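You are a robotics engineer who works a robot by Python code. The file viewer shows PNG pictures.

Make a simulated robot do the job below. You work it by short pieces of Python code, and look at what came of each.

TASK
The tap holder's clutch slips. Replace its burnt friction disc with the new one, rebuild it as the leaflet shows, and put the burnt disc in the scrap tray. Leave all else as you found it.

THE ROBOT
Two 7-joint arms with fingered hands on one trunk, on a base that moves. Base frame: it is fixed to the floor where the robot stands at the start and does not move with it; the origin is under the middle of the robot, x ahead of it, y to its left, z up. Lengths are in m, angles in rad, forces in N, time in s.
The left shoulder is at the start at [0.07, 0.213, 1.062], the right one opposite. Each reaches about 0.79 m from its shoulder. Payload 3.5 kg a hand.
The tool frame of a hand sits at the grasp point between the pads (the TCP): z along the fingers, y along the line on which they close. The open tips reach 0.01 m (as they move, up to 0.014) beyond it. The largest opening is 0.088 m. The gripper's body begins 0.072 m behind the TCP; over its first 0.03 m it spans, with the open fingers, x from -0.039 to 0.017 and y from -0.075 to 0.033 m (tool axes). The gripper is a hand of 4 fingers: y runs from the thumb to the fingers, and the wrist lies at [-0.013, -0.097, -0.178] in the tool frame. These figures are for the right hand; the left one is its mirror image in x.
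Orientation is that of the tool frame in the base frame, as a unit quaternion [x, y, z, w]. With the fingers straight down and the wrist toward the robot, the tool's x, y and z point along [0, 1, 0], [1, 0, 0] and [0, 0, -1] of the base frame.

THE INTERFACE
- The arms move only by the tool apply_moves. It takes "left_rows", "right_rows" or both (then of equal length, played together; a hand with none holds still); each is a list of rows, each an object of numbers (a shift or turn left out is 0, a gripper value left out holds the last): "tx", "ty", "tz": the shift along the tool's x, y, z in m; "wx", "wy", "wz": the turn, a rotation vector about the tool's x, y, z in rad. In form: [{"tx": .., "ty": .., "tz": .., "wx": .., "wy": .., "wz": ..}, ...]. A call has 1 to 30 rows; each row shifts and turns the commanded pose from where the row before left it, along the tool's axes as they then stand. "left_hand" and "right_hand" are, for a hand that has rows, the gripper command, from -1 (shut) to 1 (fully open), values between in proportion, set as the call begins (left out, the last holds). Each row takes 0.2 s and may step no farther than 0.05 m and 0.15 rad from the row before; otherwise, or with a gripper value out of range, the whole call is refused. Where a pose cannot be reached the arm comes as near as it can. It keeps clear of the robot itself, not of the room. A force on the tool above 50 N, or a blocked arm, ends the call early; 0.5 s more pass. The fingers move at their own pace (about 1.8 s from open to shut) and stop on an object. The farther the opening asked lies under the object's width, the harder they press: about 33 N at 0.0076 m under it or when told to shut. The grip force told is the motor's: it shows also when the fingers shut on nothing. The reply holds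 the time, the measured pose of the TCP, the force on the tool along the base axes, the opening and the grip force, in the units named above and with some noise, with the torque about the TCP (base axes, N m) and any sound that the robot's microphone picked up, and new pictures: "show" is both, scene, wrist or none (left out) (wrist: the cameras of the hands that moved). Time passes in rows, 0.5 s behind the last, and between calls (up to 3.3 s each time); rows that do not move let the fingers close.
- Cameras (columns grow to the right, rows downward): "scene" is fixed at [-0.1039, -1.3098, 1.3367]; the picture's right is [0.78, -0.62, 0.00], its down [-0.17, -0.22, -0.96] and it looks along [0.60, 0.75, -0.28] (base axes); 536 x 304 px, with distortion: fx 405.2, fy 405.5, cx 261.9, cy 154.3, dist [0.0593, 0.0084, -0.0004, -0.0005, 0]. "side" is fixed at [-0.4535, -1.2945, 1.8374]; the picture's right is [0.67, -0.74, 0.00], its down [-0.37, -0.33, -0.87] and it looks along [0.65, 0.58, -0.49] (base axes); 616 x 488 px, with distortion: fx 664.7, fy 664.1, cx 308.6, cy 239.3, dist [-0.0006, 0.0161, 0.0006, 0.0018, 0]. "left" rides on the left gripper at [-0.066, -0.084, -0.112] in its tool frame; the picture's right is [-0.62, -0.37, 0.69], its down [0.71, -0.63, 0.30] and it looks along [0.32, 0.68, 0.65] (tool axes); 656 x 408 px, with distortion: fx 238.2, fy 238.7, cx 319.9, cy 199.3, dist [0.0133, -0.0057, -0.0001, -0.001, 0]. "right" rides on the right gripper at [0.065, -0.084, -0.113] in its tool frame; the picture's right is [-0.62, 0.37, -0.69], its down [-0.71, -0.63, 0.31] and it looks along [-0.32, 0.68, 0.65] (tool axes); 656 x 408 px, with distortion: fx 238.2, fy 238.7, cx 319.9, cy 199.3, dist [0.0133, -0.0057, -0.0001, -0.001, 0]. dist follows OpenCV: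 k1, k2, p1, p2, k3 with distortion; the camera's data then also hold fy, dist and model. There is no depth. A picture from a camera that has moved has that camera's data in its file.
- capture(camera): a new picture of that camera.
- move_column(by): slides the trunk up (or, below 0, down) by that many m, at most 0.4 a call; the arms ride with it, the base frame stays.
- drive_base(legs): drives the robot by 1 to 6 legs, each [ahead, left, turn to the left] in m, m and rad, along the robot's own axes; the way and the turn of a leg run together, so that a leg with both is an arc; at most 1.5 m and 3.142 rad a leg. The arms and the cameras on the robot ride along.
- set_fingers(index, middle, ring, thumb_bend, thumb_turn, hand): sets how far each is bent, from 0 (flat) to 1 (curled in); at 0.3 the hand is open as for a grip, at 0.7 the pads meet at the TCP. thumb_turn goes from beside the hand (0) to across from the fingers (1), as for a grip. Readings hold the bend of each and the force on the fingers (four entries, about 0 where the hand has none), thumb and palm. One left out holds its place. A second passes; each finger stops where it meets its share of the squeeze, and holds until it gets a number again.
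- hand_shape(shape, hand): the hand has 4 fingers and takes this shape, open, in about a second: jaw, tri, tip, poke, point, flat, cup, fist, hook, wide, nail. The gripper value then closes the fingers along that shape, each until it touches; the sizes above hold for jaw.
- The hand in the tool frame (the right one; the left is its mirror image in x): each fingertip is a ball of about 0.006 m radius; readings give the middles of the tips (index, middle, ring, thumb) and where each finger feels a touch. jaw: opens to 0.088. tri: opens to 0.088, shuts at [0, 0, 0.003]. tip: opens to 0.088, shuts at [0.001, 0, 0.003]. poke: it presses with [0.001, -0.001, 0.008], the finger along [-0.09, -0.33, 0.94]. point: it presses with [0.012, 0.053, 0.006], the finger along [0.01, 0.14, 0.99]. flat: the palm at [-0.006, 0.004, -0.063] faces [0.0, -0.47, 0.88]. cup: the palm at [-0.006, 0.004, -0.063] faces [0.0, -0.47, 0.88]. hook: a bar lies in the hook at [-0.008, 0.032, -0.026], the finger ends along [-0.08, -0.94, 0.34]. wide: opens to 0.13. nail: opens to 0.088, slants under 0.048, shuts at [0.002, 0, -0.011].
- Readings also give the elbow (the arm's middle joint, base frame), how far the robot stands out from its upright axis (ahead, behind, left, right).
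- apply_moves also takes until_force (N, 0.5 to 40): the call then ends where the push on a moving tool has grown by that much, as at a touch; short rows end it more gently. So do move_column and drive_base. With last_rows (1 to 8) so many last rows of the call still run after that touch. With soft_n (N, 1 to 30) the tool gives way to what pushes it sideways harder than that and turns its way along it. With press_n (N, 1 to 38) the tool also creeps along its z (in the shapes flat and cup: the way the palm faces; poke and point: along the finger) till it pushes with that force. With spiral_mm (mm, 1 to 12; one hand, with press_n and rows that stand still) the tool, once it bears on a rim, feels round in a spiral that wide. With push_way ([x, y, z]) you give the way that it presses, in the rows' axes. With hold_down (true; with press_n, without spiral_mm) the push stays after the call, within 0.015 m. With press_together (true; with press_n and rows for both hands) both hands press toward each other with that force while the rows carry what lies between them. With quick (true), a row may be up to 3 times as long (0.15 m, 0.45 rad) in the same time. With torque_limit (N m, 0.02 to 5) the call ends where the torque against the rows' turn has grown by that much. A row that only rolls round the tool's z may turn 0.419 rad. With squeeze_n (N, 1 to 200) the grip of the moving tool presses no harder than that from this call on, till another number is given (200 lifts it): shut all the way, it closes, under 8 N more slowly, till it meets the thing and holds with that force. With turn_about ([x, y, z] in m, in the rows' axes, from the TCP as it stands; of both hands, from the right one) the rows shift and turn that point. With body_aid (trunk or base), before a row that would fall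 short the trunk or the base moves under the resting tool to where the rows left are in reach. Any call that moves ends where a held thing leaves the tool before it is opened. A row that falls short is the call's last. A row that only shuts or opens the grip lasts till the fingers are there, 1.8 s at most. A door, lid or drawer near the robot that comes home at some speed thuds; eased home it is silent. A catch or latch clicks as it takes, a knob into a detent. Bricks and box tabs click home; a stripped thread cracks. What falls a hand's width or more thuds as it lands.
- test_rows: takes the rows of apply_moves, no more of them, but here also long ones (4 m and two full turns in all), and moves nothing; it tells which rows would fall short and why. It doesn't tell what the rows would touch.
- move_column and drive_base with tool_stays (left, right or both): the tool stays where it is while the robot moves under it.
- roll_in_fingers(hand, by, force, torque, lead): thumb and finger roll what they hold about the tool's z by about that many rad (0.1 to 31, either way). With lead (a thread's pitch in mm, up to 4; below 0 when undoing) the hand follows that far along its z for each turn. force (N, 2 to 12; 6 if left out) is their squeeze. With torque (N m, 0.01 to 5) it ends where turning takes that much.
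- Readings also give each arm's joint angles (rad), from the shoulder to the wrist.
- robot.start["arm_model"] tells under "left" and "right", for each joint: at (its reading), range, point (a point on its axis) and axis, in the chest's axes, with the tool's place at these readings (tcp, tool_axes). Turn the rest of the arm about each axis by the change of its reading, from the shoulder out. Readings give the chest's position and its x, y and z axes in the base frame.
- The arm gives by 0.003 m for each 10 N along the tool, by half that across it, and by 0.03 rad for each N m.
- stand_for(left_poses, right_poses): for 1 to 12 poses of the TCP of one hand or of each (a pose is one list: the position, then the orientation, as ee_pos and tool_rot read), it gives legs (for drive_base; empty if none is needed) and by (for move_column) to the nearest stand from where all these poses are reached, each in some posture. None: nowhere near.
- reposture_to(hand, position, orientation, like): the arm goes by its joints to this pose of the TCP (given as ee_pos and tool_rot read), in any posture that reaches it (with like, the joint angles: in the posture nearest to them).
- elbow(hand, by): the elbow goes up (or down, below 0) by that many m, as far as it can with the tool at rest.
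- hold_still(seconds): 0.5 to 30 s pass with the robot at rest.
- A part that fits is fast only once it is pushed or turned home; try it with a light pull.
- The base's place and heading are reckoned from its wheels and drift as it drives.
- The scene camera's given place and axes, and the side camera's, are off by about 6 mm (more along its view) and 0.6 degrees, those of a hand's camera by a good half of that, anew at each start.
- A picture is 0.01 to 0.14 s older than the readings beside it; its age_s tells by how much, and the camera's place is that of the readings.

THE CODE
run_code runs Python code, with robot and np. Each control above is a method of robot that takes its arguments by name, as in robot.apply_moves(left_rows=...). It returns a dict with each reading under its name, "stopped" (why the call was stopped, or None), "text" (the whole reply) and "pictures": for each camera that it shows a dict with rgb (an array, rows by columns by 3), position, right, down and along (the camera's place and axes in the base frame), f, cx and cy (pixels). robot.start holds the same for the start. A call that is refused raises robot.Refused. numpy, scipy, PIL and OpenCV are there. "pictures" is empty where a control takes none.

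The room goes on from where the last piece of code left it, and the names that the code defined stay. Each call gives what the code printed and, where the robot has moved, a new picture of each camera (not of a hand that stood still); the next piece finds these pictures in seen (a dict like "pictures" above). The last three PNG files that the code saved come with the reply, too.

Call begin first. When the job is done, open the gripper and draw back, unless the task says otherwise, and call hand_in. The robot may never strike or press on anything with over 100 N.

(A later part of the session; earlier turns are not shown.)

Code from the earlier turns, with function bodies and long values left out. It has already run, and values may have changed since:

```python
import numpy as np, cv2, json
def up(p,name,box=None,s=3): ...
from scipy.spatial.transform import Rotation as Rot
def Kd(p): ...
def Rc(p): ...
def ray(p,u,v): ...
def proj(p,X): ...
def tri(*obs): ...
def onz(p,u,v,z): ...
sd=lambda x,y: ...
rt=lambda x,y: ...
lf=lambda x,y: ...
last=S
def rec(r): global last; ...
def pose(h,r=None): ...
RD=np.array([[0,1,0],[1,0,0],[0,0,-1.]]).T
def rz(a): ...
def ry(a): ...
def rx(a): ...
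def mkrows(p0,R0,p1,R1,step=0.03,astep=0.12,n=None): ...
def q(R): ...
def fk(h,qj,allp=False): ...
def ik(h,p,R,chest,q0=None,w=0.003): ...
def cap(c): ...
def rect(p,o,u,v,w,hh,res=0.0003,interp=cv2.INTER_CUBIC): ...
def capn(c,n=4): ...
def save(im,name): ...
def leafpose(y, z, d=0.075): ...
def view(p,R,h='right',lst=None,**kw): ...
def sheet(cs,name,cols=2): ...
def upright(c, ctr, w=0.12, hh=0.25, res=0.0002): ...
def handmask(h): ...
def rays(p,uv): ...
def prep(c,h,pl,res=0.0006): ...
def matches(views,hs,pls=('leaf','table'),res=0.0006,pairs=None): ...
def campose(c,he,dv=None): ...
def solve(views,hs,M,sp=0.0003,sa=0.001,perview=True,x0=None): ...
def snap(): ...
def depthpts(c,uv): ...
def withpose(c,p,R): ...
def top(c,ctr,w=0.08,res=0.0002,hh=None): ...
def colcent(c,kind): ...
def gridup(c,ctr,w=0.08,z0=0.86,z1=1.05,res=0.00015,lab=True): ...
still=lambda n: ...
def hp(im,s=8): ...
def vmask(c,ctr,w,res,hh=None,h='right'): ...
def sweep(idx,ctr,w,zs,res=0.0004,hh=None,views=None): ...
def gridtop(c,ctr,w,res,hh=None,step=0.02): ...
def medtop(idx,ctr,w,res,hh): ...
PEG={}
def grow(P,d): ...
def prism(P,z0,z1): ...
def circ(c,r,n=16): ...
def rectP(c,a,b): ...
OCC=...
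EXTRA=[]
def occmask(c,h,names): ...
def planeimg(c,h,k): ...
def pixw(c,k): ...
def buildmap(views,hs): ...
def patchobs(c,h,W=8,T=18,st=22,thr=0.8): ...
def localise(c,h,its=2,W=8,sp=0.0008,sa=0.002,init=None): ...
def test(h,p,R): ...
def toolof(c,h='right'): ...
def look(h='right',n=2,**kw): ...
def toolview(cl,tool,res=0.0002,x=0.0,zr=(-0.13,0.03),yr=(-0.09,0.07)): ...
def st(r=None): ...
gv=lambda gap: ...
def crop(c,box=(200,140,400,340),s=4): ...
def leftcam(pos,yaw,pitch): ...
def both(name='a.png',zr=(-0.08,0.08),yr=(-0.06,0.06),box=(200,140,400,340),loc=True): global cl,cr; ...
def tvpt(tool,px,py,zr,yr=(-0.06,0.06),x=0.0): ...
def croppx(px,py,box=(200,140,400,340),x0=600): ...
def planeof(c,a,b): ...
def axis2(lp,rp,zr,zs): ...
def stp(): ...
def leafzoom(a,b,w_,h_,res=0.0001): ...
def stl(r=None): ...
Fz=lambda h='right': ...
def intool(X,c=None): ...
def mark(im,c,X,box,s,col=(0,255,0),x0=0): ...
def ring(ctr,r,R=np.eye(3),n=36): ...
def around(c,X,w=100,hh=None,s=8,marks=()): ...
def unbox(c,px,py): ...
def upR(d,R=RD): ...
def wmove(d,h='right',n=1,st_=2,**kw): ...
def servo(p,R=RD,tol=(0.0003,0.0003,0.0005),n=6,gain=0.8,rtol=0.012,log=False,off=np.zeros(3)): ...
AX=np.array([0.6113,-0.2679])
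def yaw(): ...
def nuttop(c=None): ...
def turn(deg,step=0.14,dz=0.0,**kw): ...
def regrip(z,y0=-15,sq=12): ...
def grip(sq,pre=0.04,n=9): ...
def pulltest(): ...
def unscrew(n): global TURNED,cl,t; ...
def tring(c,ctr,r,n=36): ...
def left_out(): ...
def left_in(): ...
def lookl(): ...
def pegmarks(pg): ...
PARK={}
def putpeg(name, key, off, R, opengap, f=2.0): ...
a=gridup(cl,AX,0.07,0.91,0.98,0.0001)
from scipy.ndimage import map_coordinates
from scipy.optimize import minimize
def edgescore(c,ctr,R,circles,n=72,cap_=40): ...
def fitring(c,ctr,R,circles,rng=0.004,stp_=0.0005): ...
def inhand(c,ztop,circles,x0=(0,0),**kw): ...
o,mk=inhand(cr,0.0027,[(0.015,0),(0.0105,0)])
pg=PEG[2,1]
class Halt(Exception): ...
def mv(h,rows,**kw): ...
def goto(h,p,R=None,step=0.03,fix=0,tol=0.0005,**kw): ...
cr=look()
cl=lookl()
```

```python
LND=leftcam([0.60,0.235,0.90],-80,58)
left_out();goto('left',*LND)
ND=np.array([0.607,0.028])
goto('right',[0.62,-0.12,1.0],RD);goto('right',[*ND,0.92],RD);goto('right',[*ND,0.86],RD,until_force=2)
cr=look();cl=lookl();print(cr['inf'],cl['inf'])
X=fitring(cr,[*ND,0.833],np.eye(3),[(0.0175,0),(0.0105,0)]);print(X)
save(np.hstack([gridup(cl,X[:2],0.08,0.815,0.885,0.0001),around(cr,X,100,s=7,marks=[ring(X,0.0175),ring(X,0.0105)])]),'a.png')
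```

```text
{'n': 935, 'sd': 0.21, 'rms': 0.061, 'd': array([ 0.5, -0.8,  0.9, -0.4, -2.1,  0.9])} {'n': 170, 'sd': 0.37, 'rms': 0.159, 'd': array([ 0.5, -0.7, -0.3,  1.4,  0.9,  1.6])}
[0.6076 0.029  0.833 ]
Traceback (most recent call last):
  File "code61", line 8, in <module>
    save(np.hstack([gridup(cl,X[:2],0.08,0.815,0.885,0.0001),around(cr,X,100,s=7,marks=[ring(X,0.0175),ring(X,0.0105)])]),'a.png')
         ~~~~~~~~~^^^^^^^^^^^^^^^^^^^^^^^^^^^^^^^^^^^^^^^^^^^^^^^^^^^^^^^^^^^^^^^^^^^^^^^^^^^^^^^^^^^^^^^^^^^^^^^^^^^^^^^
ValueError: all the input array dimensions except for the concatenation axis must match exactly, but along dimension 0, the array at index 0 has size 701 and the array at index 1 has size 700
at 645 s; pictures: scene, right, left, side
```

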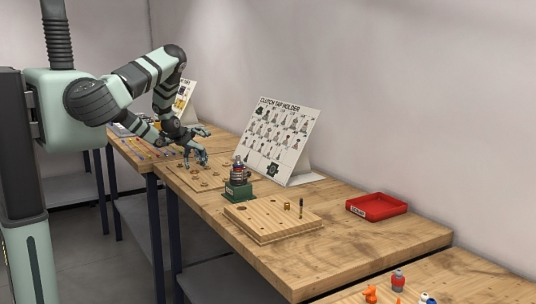

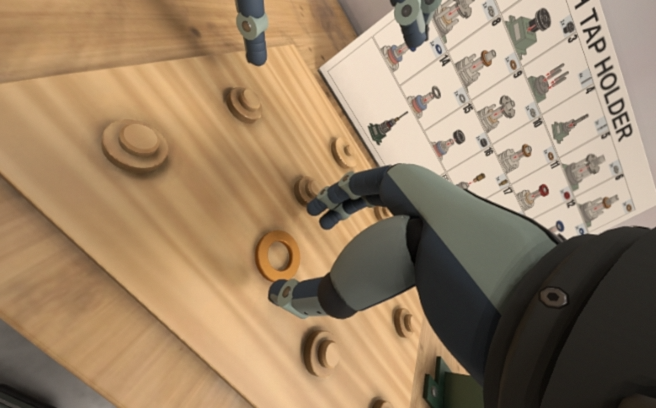

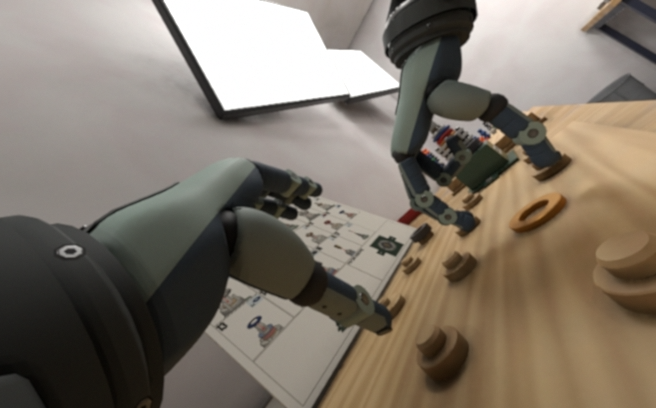

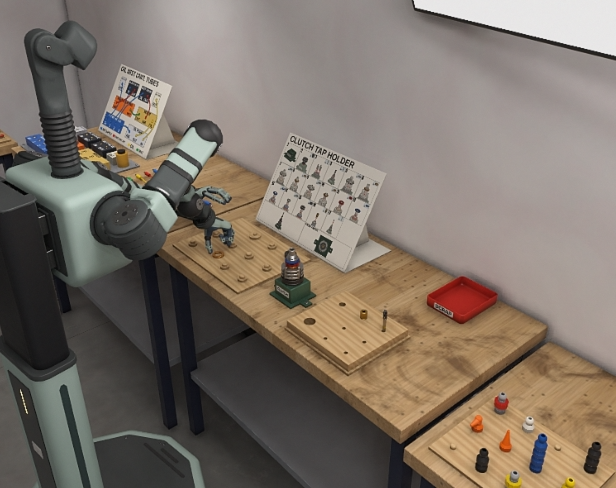

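```python
def hs_(*ims):
    H=max(i.shape[0] for i in ims);return np.hstack([np.pad(i,((0,H-i.shape[0]),(0,0),(0,0))) for i in ims])
ND=X[:2]
RT=ry(-1.0)@RD   # thumb a little lower
mv('right',still(4),right_hand=gv(0.042))
goto('right',[*ND,0.845],RT,until_force=2);servo([*ND,0.843],RT,tol=(0.0004,0.0004,0.001))
r=wmove([0,0,-0.008],n=8,st_=3,until_force=3);st()
r=mv('right',still(4));st()
cr=look();cl=lookl();print(cr['tool'][0])
save(hs_(gridup(cl,ND,0.08,0.815,0.87,0.0001),around(cr,X,90,s=6,marks=[ring(X,0.0175),ring(X,0.0105)])),'a.png')
```

```text
servo 1 err mm [ 0.12  0.12 -0.41] mrad [-0.  2. -1.] sd 0.21
  (touch stop: stopped in row 9)
pos [0.6061, 0.028, 0.8383] F [0.3, 0.3, 2.2] T [-0.03, 0.02, -0.01] gap 0.0427 grip 0.0 ff [0.0, 0.1, 0.0, 0.0, 1.9, 0.0] tips [[7.2, 27.1, 3.2], [-7.7, 27.4, 2.5], [0.2, -28.2, 1.2]] stop stopped in row 9 (right hand): the force on the tool changed by as much as was asked; the commanded pose now lies on the row's line, as far along as the tool got [('right_touch', [None, None, None, [0.0028, -0.031, 0.0105]])]
pos [0.6062, 0.0281, 0.8384] F [-0.31, 0.09, 1.31] T [0.02, 0.0, -0.01] gap 0.042 grip 0.0 ff [0.0, 0.0, 0.0, 0.0, 0.0, 0.1] tips [[7.2, 27.1, 3.2], [-7.7, 27.4, 2.5], [0.3, -27.4, 2.3]] stop None []
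[0.6076 0.0276 0.8384]
at 651 s; pictures: scene, right, side, a.png
```

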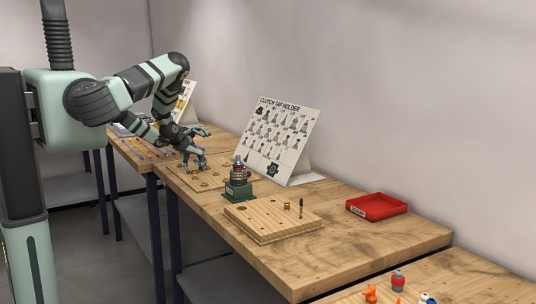

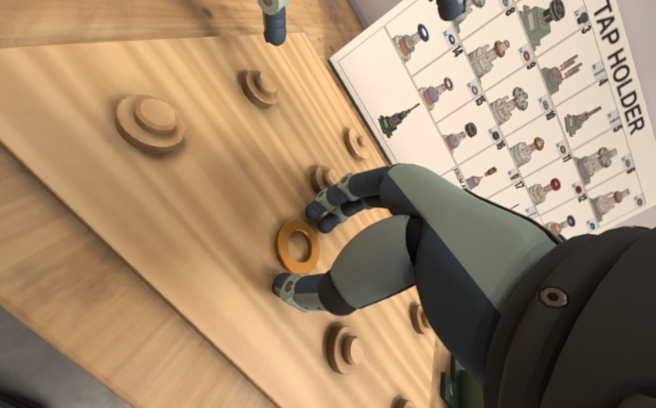

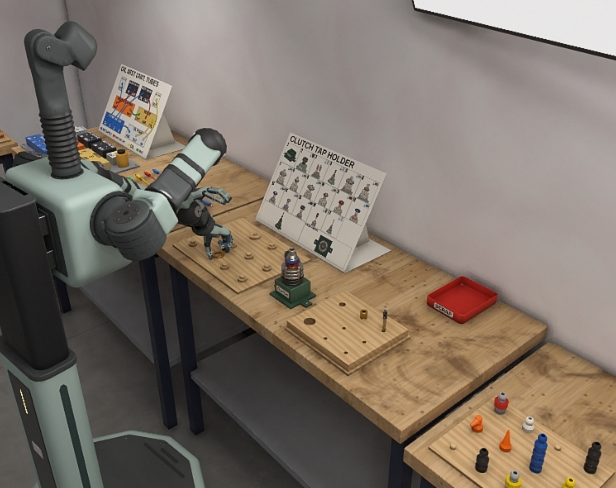

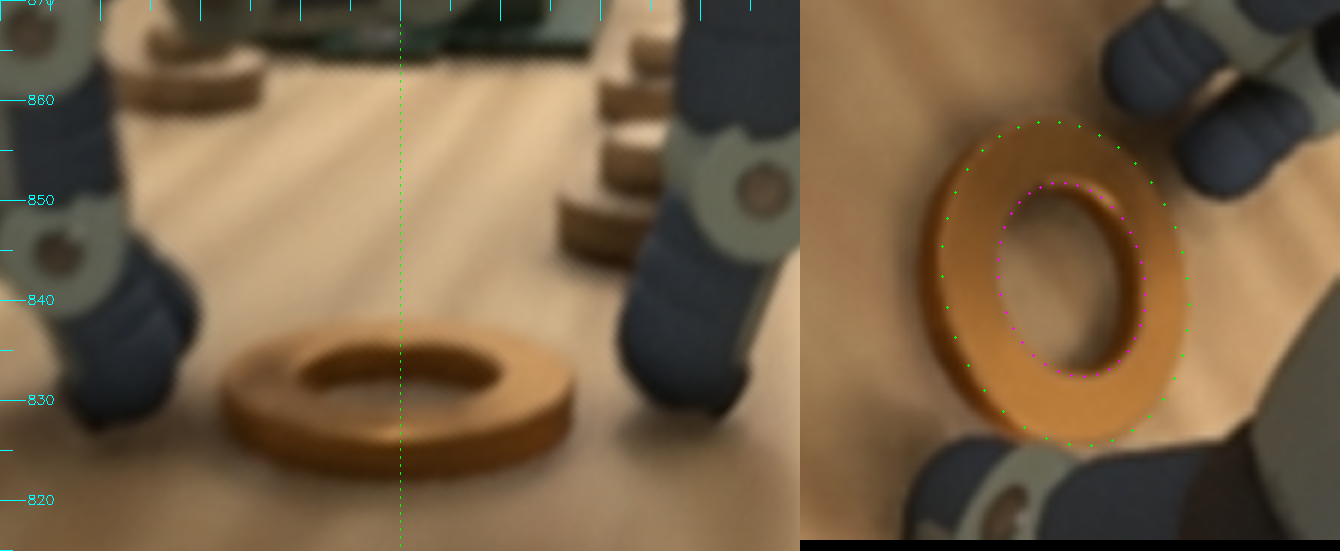

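```python
wmove([0,0,0.035],n=4)
rec(robot.hand_shape(shape='nail',hand='right'))
r=mv('right',still(8),right_hand=gv(0.045));st()
goto('right',[*ND,0.84],RD,until_force=2);cr=servo([ND[0]+0.0003,ND[1]-0.0003,0.833],RD,tol=(0.0004,0.0004,0.001));cl=lookl();st()
a=gridup(cl,ND,0.11,0.815,0.885,0.00014)
r=wmove([0,0,-0.014],n=12,st_=3,until_force=2.5);st()
cr=look();cl=lookl();print(cr['tool'][0])
save(hs_(a,gridup(cl,ND,0.11,0.815,0.885,0.00014)),'a.png');save(around(cr,X,100,s=6,marks=[ring(X,0.0175),ring(X,0.0105)]),'b.png')
```

```text
pos [0.6077, 0.028, 0.8726] F [-0.12, -0.03, -0.02] T [0.01, -0.01, -0.02] gap 0.0452 grip 0.1 ff [0.0, 0.0, 0.1, 0.0, 0.1, 0.0] tips [[0.3, 29.2, -11.2], [-8.2, -3.0, -39.7], [0.0, -29.0, -11.2]] stop None []
servo 1 err mm [-0.12 -0.29 -0.65] mrad [ 2. -7. -1.] sd 0.23
pos [0.6076, 0.0289, 0.8327] F [-0.15, 0.07, -0.08] T [0.0, 0.0, -0.02] gap 0.0452 grip 0.1 ff [0.0, 0.0, 0.0, 0.0, 0.0, 0.0] tips [[0.3, 29.2, -11.2], [-8.2, -3.0, -39.7], [0.0, -29.0, -11.2]] stop None []
  (touch stop: stopped in row 1)
pos [0.608, 0.0282, 0.8238] F [0.0, -0.5, 1.1] T [-0.01, -0.01, -0.01] gap 0.045 grip 0.0 ff [0.0, 0.0, 0.0, 0.0, 0.1, 0.0] tips [[0.3, 29.2, -11.2], [-8.2, -3.0, -39.7], [0.0, -29.0, -11.2]] stop stopped in row 12 (right hand): the force on the tool changed by as much as was asked; the commanded pose now lies on the row's line, as far along as the tool got []
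[0.6086 0.0285 0.824 ]
at 661 s; pictures: scene, right, side, a.png, b.png
```

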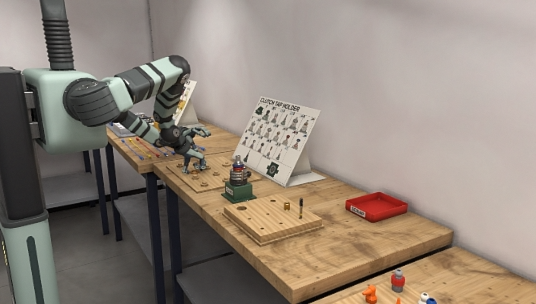

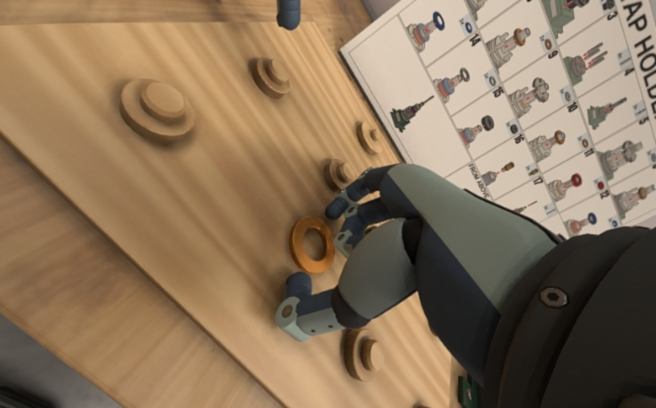

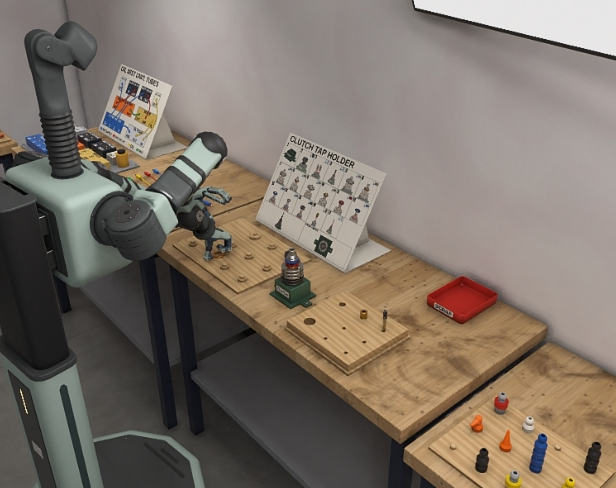

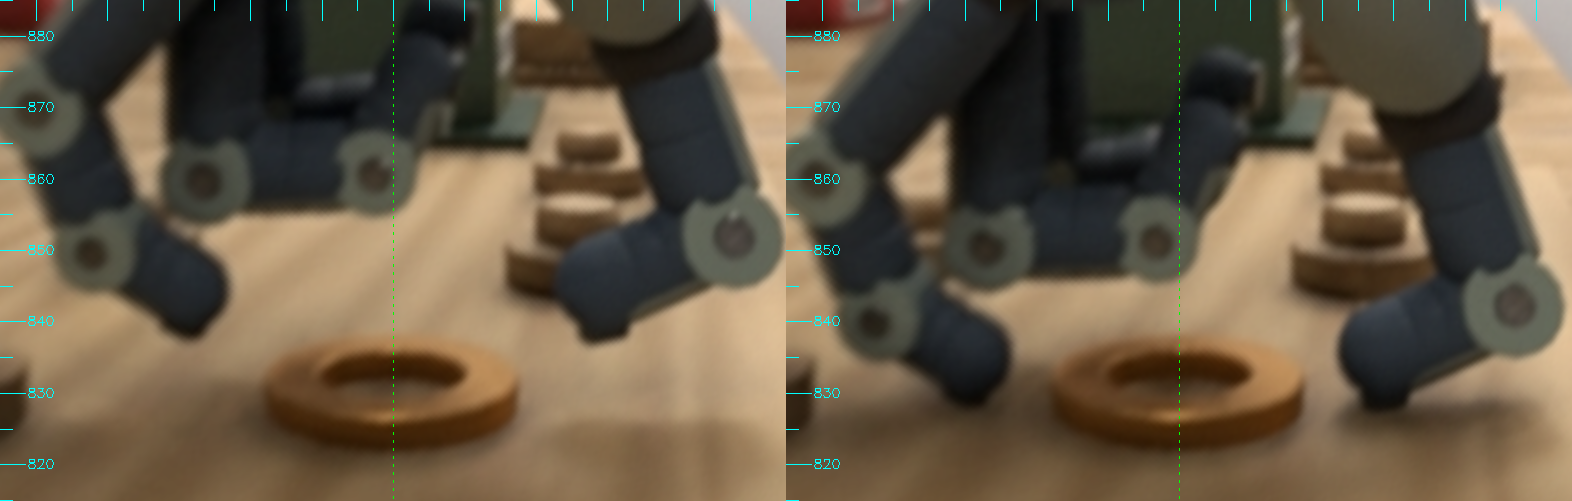

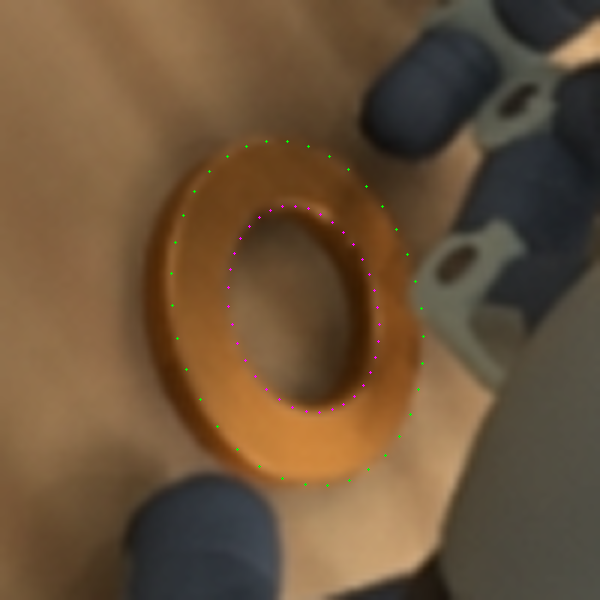

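```python
r=mv('right',still(3),press_n=3);st()
r=mv('right',still(10),right_hand=-1,squeeze_n=5,press_n=3);st()
cl=lookl();a=gridup(cl,ND,0.08,0.815,0.865,0.00011)
r=wmove([0,0,0.005],n=2,st_=3);st()
for k in range(3):
    r=mv('right',still(8));st()
cr=look();cl=lookl();print(cr['tool'][0])
save(hs_(a,gridup(cl,ND,0.08,0.815,0.865,0.00011)),'a.png');save(around(cr,X,100,s=6),'b.png')
```

```text
pos [0.6075, 0.0286, 0.8235] F [0.63, 0.02, 2.71] T [-0.05, 0.07, 0.02] gap 0.045 grip 0.1 ff [0.9, 0.0, 0.1, 0.0, 2.9, 0.1] tips [[0.3, 29.2, -11.2], [-8.2, -3.0, -39.7], [0.0, -28.7, -10.9]] stop None [('right_touch', [[0.0026, 0.0266, -0.0041], None, None, [-0.0028, -0.0243, -0.0037]])]
pos [0.607, 0.0286, 0.8235] F [-0.19, 0.0, 2.88] T [0.04, -0.03, -0.01] gap 0.0308 grip 4.9 ff [7.2, 0.0, 0.1, 0.0, 6.3, 0.0] tips [[1.0, 20.7, -10.7], [-7.1, -1.5, -47.7], [1.0, -21.3, -11.7]] stop None [('right_touch', [[0.001, 0.017, -0.0068], None, None, [0.0013, -0.0182, -0.0096]])]
pos [0.6071, 0.0297, 0.8273] F [-0.08, -0.06, 0.13] T [-0.01, -0.03, 0.02] gap 0.03 grip 5.2 ff [3.8, 0.1, 0.1, 0.0, 4.0, 0.1] tips [[0.1, 20.3, -10.7], [-7.1, -1.5, -47.7], [1.0, -21.3, -11.7]] stop None [('right_touch', [[0.0002, 0.0175, -0.0069], None, None, [0.0027, -0.0177, -0.0076]])]
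pos [0.607, 0.0298, 0.8272] F [0.1, -0.08, -0.23] T [-0.01, -0.02, -0.01] gap 0.03 grip 4.9 ff [3.8, 0.0, 0.0, 0.0, 4.0, 0.0] tips [[0.1, 20.3, -10.7], [-7.1, -1.5, -47.7], [1.0, -21.3, -11.7]] stop None [('right_touch', [[-0.0008, 0.0163, -0.0072], None, None, [0.0031, -0.0177, -0.0063]])]
pos [0.607, 0.0298, 0.8272] F [0.28, 0.06, -0.31] T [0.0, -0.01, 0.02] gap 0.03 grip 5.1 ff [3.9, 0.0, 0.0, 0.1, 4.0, 0.0] tips [[0.1, 20.3, -10.7], [-7.1, -1.5, -47.7], [1.0, -21.3, -11.7]] stop None [('right_touch', [[0.0006, 0.0175, -0.0071], None, None, [0.0035, -0.0188, -0.0061]])]
pos [0.607, 0.0298, 0.8272] F [-0.04, -0.02, -0.22] T [0.01, 0.01, -0.02] gap 0.03 grip 4.7 ff [3.8, 0.1, 0.0, 0.0, 4.0, 0.0] tips [[0.1, 20.3, -10.7], [-7.1, -1.5, -47.7], [1.0, -21.3, -11.7]] stop None [('right_touch', [[0.0003, 0.0163, -0.0076], None, None, [0.0024, -0.0182, -0.0057]])]
[0.6082 0.029  0.8264]
at 671 s; pictures: scene, right, side, a.png, b.png
```

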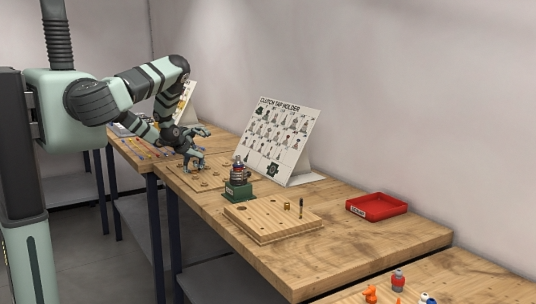

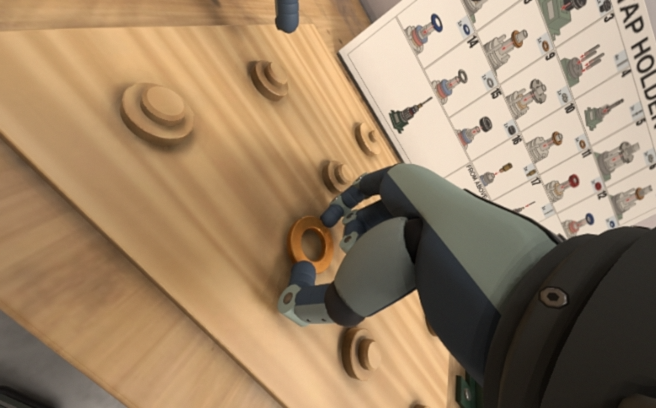

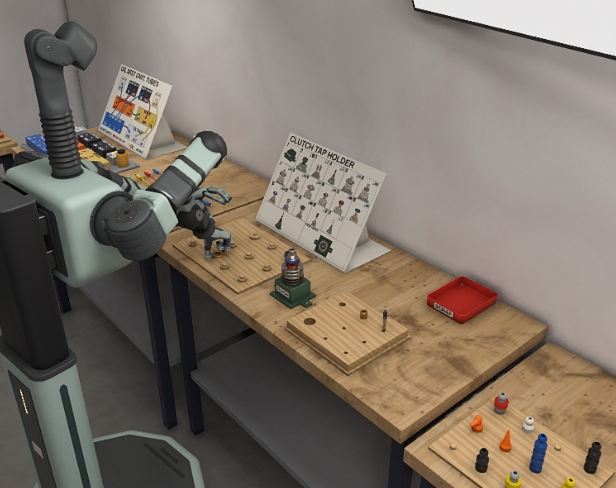

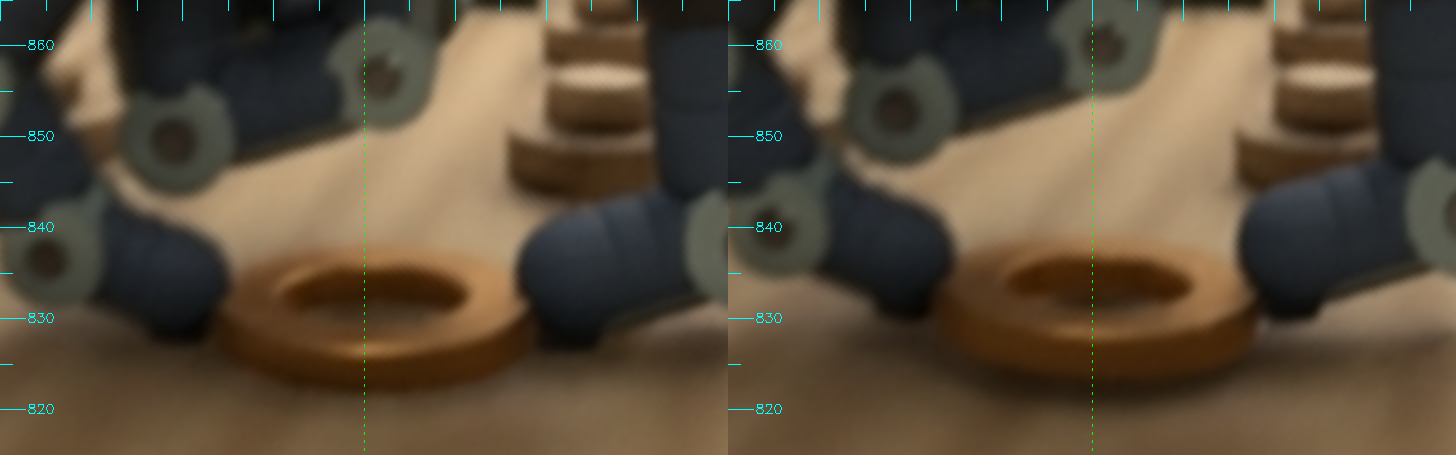

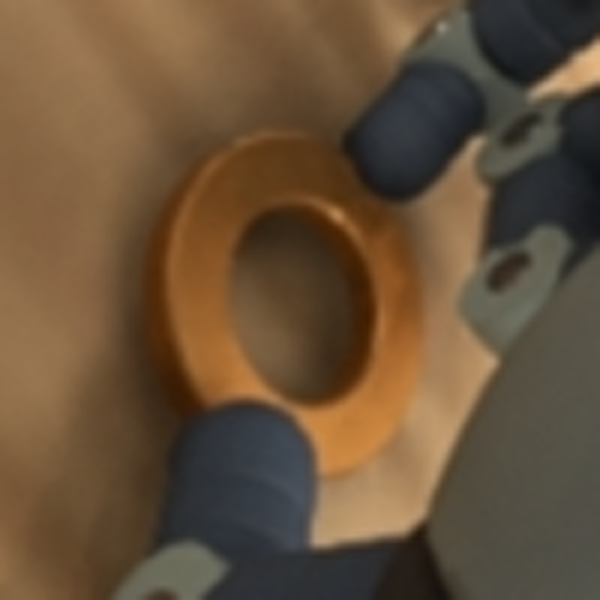

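```python
def putpeg(name,key,off,R,opengap,f=2.0,zup=0.848,step=0.01):
    pg=PEG[key];tg=np.array([*pg,zup])-R@off
    p0=pose('right')[0]
    if p0[2]>tg[2]+0.02: goto('right',tg+[0,0,0.012],R,step=step)
    goto('right',tg,R,until_force=2)
    c=servo(tg,R,tol=(0.0006,0.0006,0.001),off=off,n=4)
    r=wmove([0,0,-(zup-0.8305)],n=15,st_=3,until_force=f);c=look();zb=(c['tool'][0]+c['tool'][1]@off)
    print('touch',bool(r['stopped']),'underside at',zb,'F',r['right_ft_force'],r['right_finger_gap'])
    if not r['stopped'] or zb[2]>0.8385: raise Halt('NOT SEATED')
    PARK[name]=dict(key=key,tool=c['tool'],off=off)
    mv('right',still(6),right_hand=gv(opengap));wmove([0,0,0.03],n=3)
r=wmove([0,0,0.022],n=6,st_=3);st()
cr=look();cl=lookl()
o,mk=inhand(cr,-0.007,[(0.0175,0),(0.0105,0)]);print(o*1e3,cr['tool'][0])
save(hs_(gridup(cl,ND,0.08,0.825,0.88,0.00011),around(cr,cr['tool'][0],100,s=5,marks=mk)),'a.png')
```

```text
pos [0.6076, 0.0308, 0.8498] F [0.14, 0.26, -0.31] T [-0.02, 0.0, 0.03] gap 0.03 grip 5.0 ff [3.8, 0.0, 0.1, 0.1, 4.0, 0.0] tips [[0.1, 20.3, -10.7], [-7.1, -1.5, -47.7], [1.0, -21.3, -11.7]] stop None [('right_touch', [[0.0003, 0.0179, -0.0064], None, None, [0.0025, -0.018, -0.006]])]
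[ 0.7261 -1.0807 -7.    ] [0.6081 0.0294 0.8495]
at 673 s; pictures: scene, right, side, a.png
```

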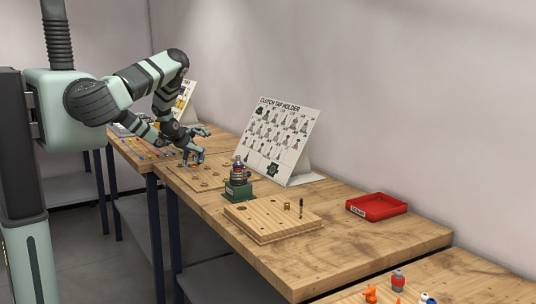

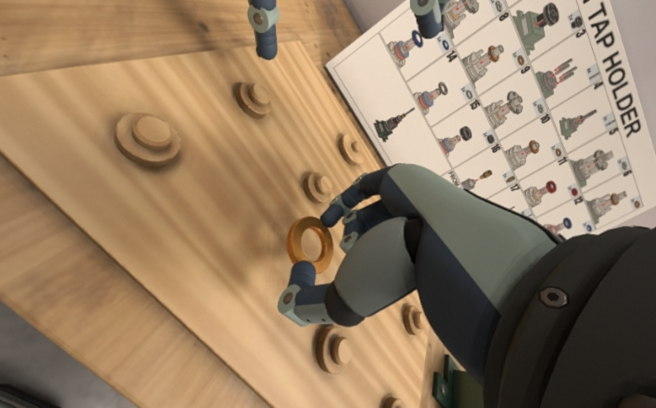

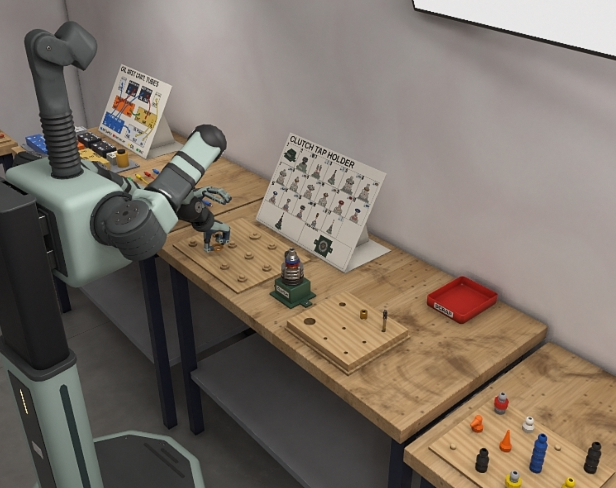

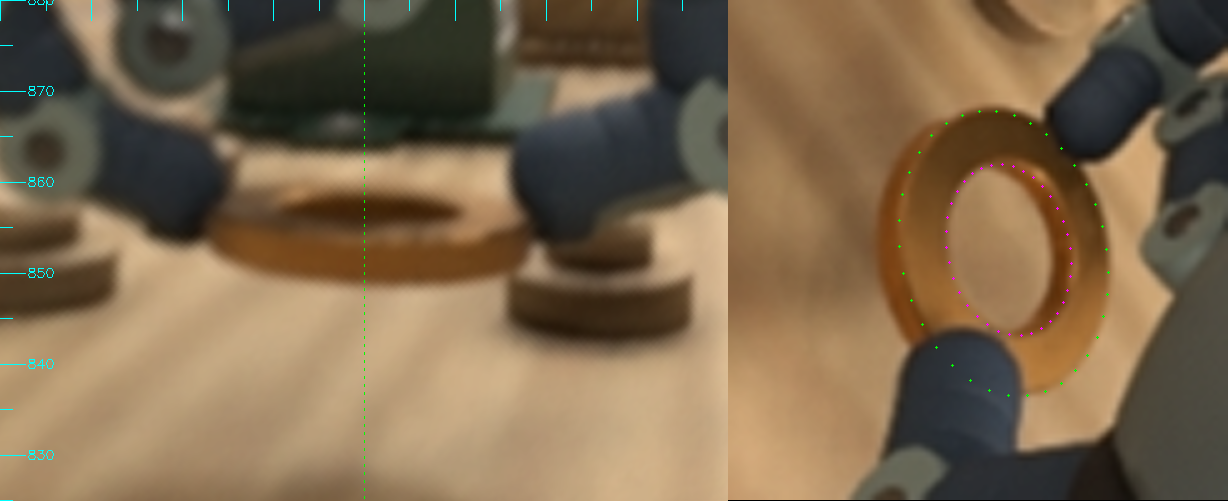

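```python
LFAR=leftcam([0.56,0.30,0.935],-78,58);left_out()
goto('right',[*PEG[1,2],0.849],RD,step=0.008)
putpeg('new',(1,2),o+[0,0,0.0047],RD,0.046)
cr=look();cl=lookl();X=fitring(cr,[*PEG[1,2],0.8405],np.eye(3),[(0.0175,0),(0.0105,0)]);print(X,PEG[1,2]);PARK['new']['at']=X
save(hs_(gridup(cl,PEG[1,2],0.06,0.82,0.87,0.0001),around(cr,X,100,s=5,marks=[ring(X,0.0175),ring(X,0.0105)])),'a.png')
```

```text
servo 2 err mm [ 0.36  0.43 -0.42] mrad [ 3. -0. -0.] sd 0.14
  (touch stop: stopped in row 1)
touch True underside at [0.6695 0.0363 0.8367] F [-0.3, 1.0, -0.6] 0.0283
[0.669  0.0377 0.8405] [0.6702 0.037 ]
at 685 s; pictures: scene, right, left, side, a.png
```

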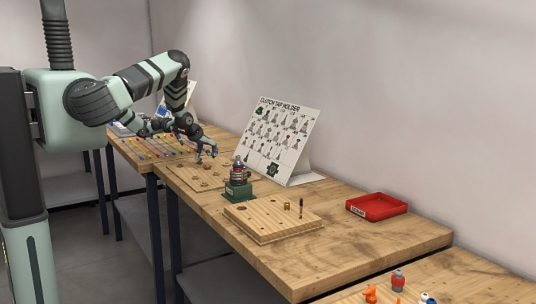

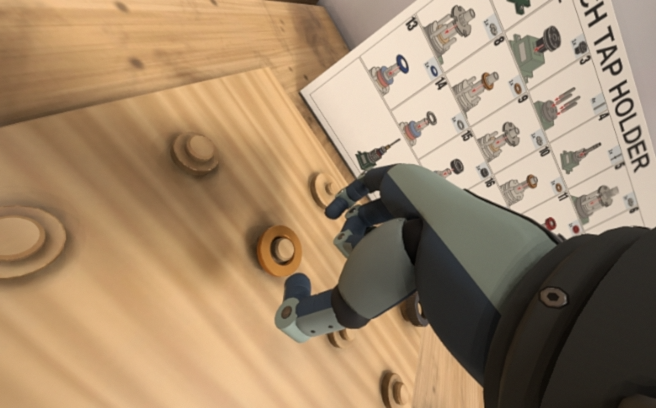

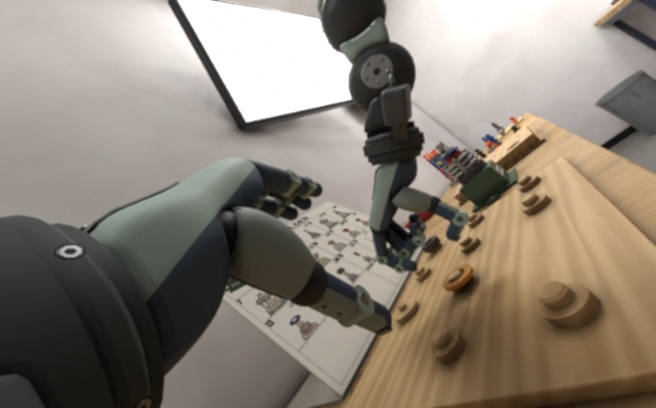

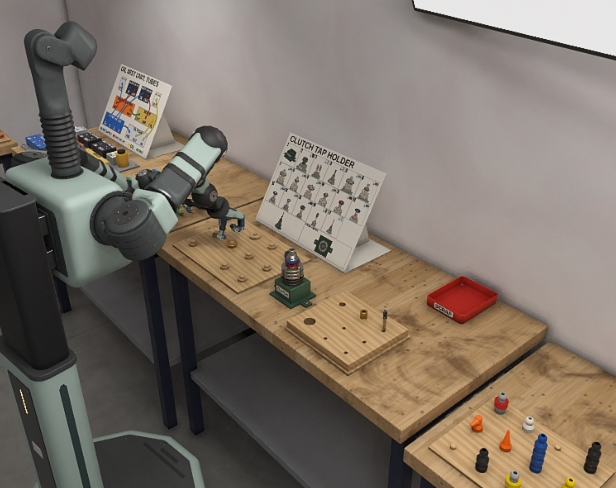

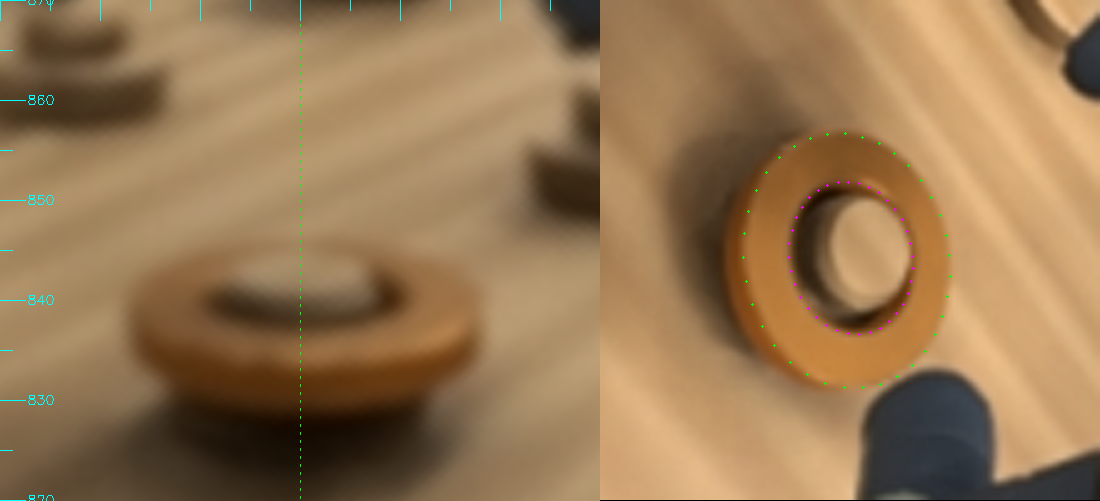

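```python
OCC['pegs']=OCC['pegs'][:-1]+[prism(circ([0.607,0.028],0.021),0.828,0.834)]
wmove([0,0,0.03],n=2)
goto('right',[0.64,-0.10,0.99],RD);rec(robot.hand_shape(shape='tri',hand='right'))
R45=rz(43)@RD
goto('right',[*AX,1.0],R45,right_hand=gv(0.046));left_in()
servo([*AX,0.99],R45,tol=0.001,n=2)
goto('right',[*AX,0.945],R45,until_force=2);servo([*AX,0.945],R45,tol=0.0007,n=2)
goto('right',[*AX,0.9275],R45,until_force=2)
cr=servo([*AX,0.9258],R45,tol=(0.0004,0.0004,0.0004));cl=lookl();st()
save(hs_(gridup(cl,AX,0.08,0.90,0.97,0.0001),around(cr,cr['tool'][0],100,s=7)),'a.png')
```

```text
servo 2 err mm [ 0.8  -0.04 -0.15] mrad [ 4. -3.  4.] sd 0.23
servo 2 err mm [-0.26  0.45  0.07] mrad [-3. -2.  3.] sd 0.18
servo 6 err mm [0.84 0.23 0.59] mrad [-4. -3.  3.] sd 0.16
pos [0.6097, -0.2682, 0.9252] F [0.22, 0.12, 0.06] T [-0.01, -0.01, -0.01] gap 0.0458 grip 0.0 ff [0.0, 0.0, 0.0, 0.1, 0.1, 0.0] tips [[6.9, 28.9, 3.6], [-8.1, 28.8, 3.3], [0.4, -29.1, 2.9]] stop None []
at 708 s; pictures: scene, right, left, side, a.png
```

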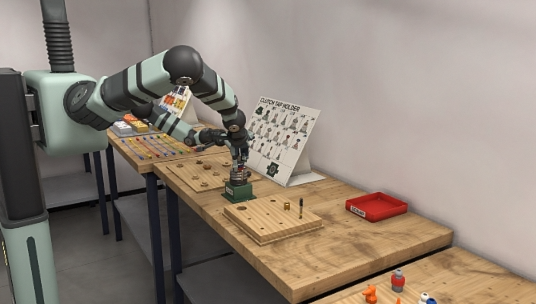

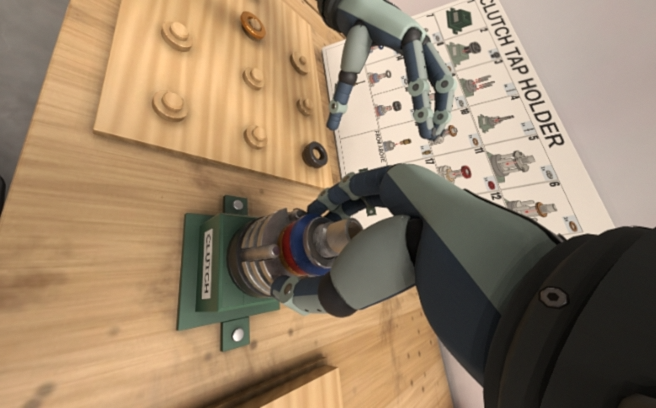

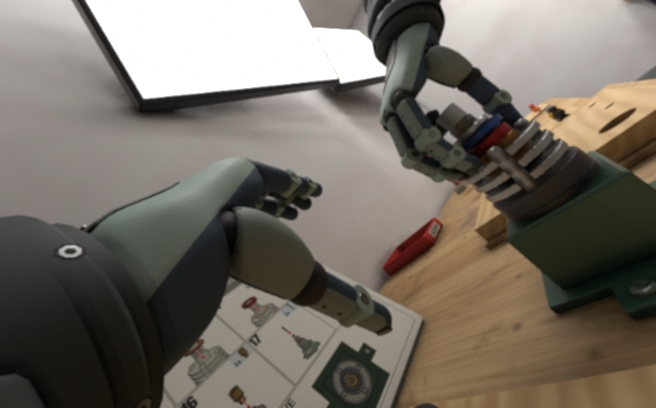

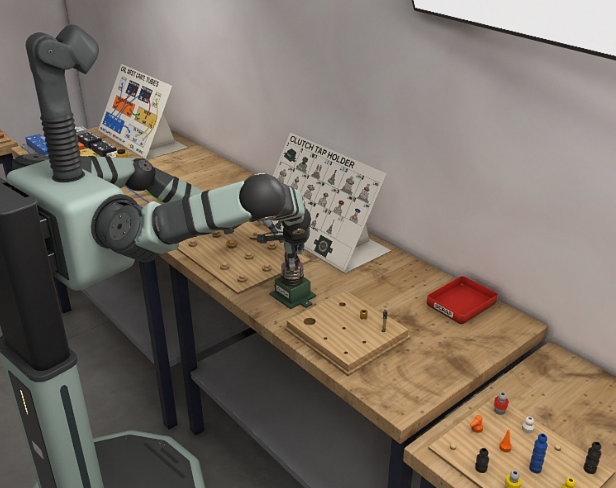

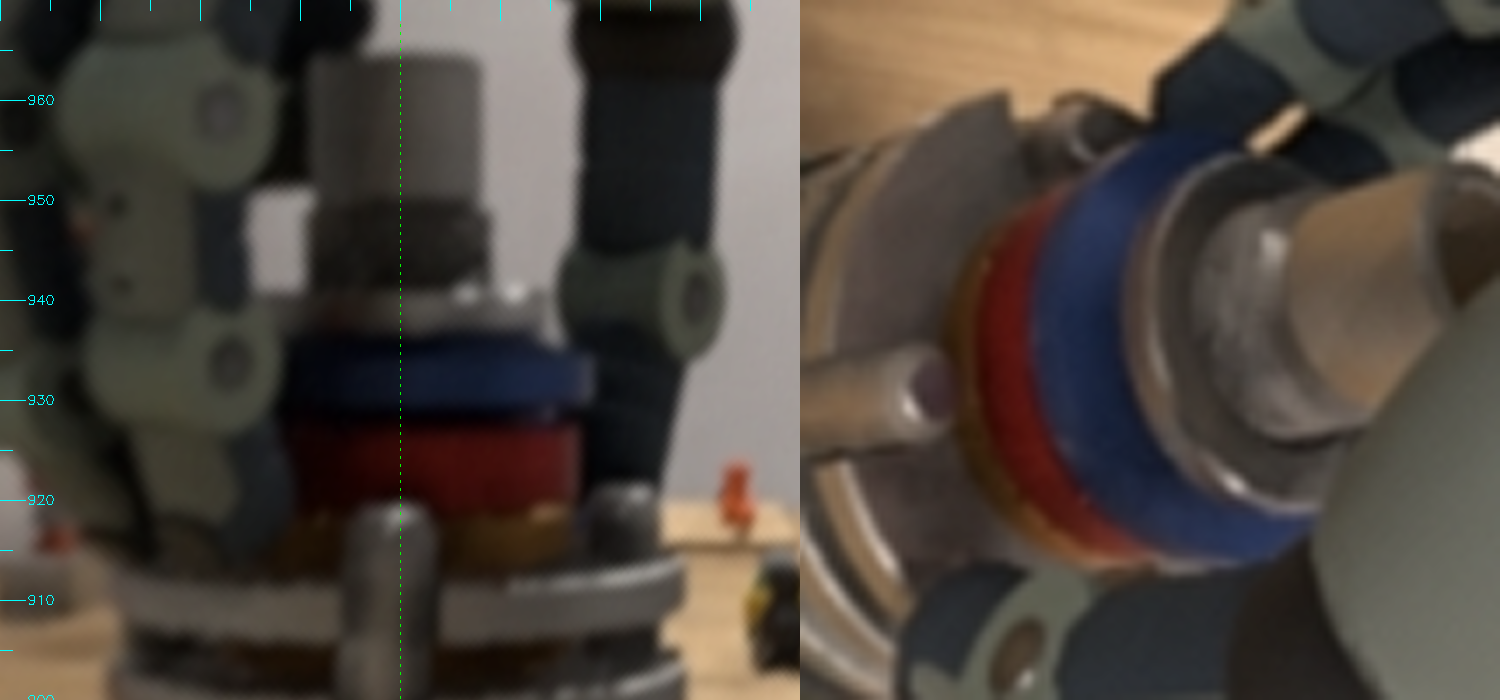

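```python
cr=servo([*AX,0.9268],R45,tol=(0.0005,0.0005,0.0004),gain=0.6)
grip(6,pre=0.039);st();cr=look();RED0=cr;print(cr['tool'][0])
cl=lookl();a=gridup(cl,AX,0.07,0.90,0.975,0.0001)
r=wmove([0,0,0.007],n=5,st_=3,until_force=4);st()
cl=lookl();cr=look();print(cr['tool'][0]);save(hs_(a,gridup(cl,AX,0.07,0.90,0.975,0.0001)),'a.png')
```

```text
servo 3 err mm [ 0.38  0.42 -0.35] mrad [-3. -3.  3.] sd 0.16
pos [0.6107, -0.2683, 0.9273] F [0.58, 0.62, -0.01] T [0.04, 0.01, 0.0] gap 0.0288 grip 5.8 ff [2.0, 3.2, 0.0, 0.0, 4.3, 0.1] tips [[7.9, 20.4, 4.0], [-7.3, 21.1, 4.2], [-0.3, -20.8, 1.8]] stop None [('right_touch', [[0.006, 0.0172, 0.0039], [-0.0067, 0.0168, 0.004], None, [0.0008, -0.0166, 0.002]])]
[ 0.6111 -0.268   0.9273]
pos [0.6096, -0.2676, 0.9343] F [1.21, 0.57, -1.5] T [0.01, 0.01, 0.01] gap 0.0284 grip 5.8 ff [2.0, 3.2, 0.0, 0.0, 4.3, 0.0] tips [[7.9, 20.4, 4.0], [-7.3, 21.1, 4.2], [-0.3, -20.8, 1.8]] stop None [('right_touch', [[0.0045, 0.0176, 0.0034], [-0.0074, 0.0166, 0.004], None, [-0.0012, -0.0168, 0.0018]])]
[ 0.6102 -0.2674  0.9341]
at 715 s; pictures: scene, right, side, a.png
```

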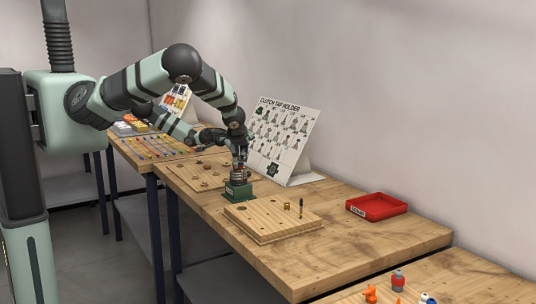

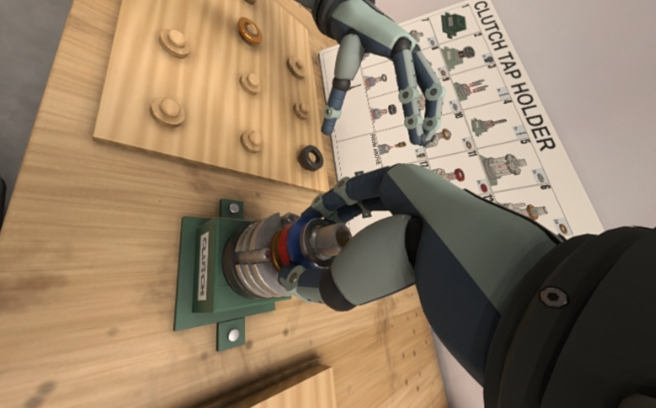

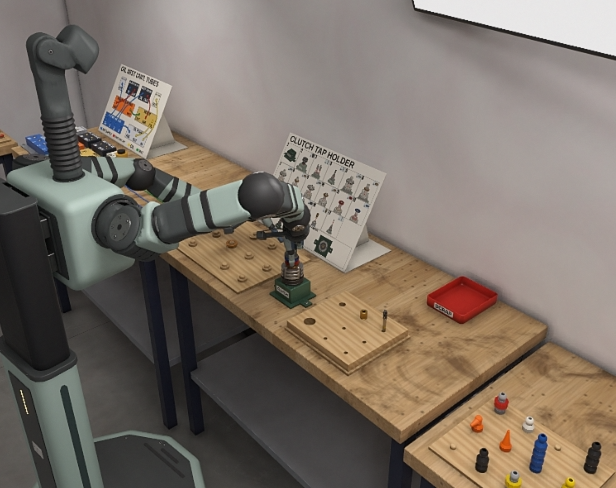

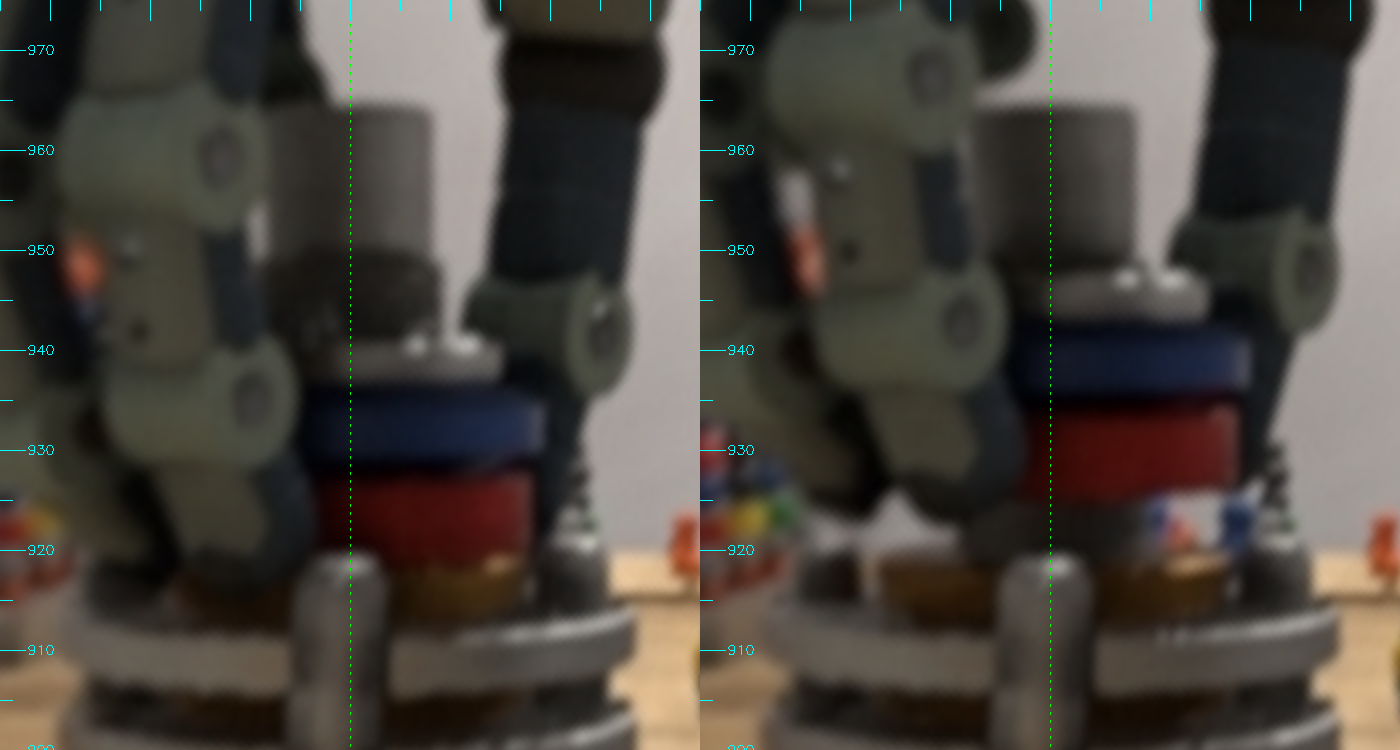

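```python
def climb(xy,z1,R,dz=0.008,f=4,verbose=True):
    # vertical travel in stages, steering back to xy with the pictures
    global cr
    while True:
        cr=look();p=cr['tool'][0];rem=z1-p[2]
        if verbose: print('   at',(p*1e3).round(1),'F',last.get('right_mean force'),'gap',last['right_finger_gap'])
        if abs(rem)<0.001: return True
        s=np.clip(rem,-dz,dz);e=(np.array(xy)-p[:2])*0.7
        r=wmove([e[0],e[1],s],n=max(2,int(abs(s)/0.0015)),st_=3,until_force=f)
        if r['stopped']: cr=look();print('   stop at',(cr['tool'][0]*1e3).round(1),last['right_ft_force']);return False
ok=climb(AX,0.985,R45);st()
cl=lookl()
o,mk=inhand(cr,-0.0135,[(0.015,0),(0.0105,0)]);print('washer',o*1e3)
o2,mk2=inhand(cr,-0.0062,[(0.0185,0)]);print('spring',o2*1e3)
o3,mk3=inhand(cr,0.0,[(0.0175,0),(0.0175,0.0083)]);print('red',o3*1e3)
save(hs_(gridup(cl,AX,0.07,0.93,1.01,0.0001),around(cr,cr['tool'][0],100,s=8,marks=mk+mk2+mk3[1:])),'a.png')
```

```text
at [ 610.2 -267.4  934.1] F [1.21, 0.57, -1.5] gap 0.0284
   at [ 611.5 -267.7  941.2] F [-0.1, 0.67, -1.17] gap 0.0283
   at [ 611.4 -268.   949.3] F [0.03, 0.46, -1.28] gap 0.0281
   at [ 611.6 -267.5  958. ] F [-0.39, -0.12, -0.57] gap 0.0281
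   at [ 611.6 -267.8  965.1] F [-0.2, -0.08, -0.53] gap 0.0281
   at [ 611.9 -269.4  973.1] F [0.24, -0.39, -1.43] gap 0.0281
   at [ 610.8 -268.6  981.8] F [-0.01, -0.26, -0.73] gap 0.0281
   at [ 611.1 -267.5  984.9] F [0.04, 0.18, -0.81] gap 0.0281
pos [0.611, -0.2679, 0.985] F [0.04, 0.18, -0.81] T [0.0, 0.02, 0.0] gap 0.0281 grip 5.9 ff [1.9, 2.7, 0.1, 0.1, 4.6, 0.1] tips [[7.9, 20.4, 4.0], [-7.3, 21.1, 4.2], [-0.3, -20.8, 1.8]] stop None [('right_touch', [[0.0058, 0.0163, 0.0021], [-0.0078, 0.0161, 0.0042], None, [-0.0006, -0.017, 0.002]])]
washer [  0.1919   0.089  -13.5   ]
spring [ 1.8415 -3.5701 -6.2   ]
red [-0.0615  1.304  -0.    ]
at 727 s; pictures: scene, right, side, a.png
```

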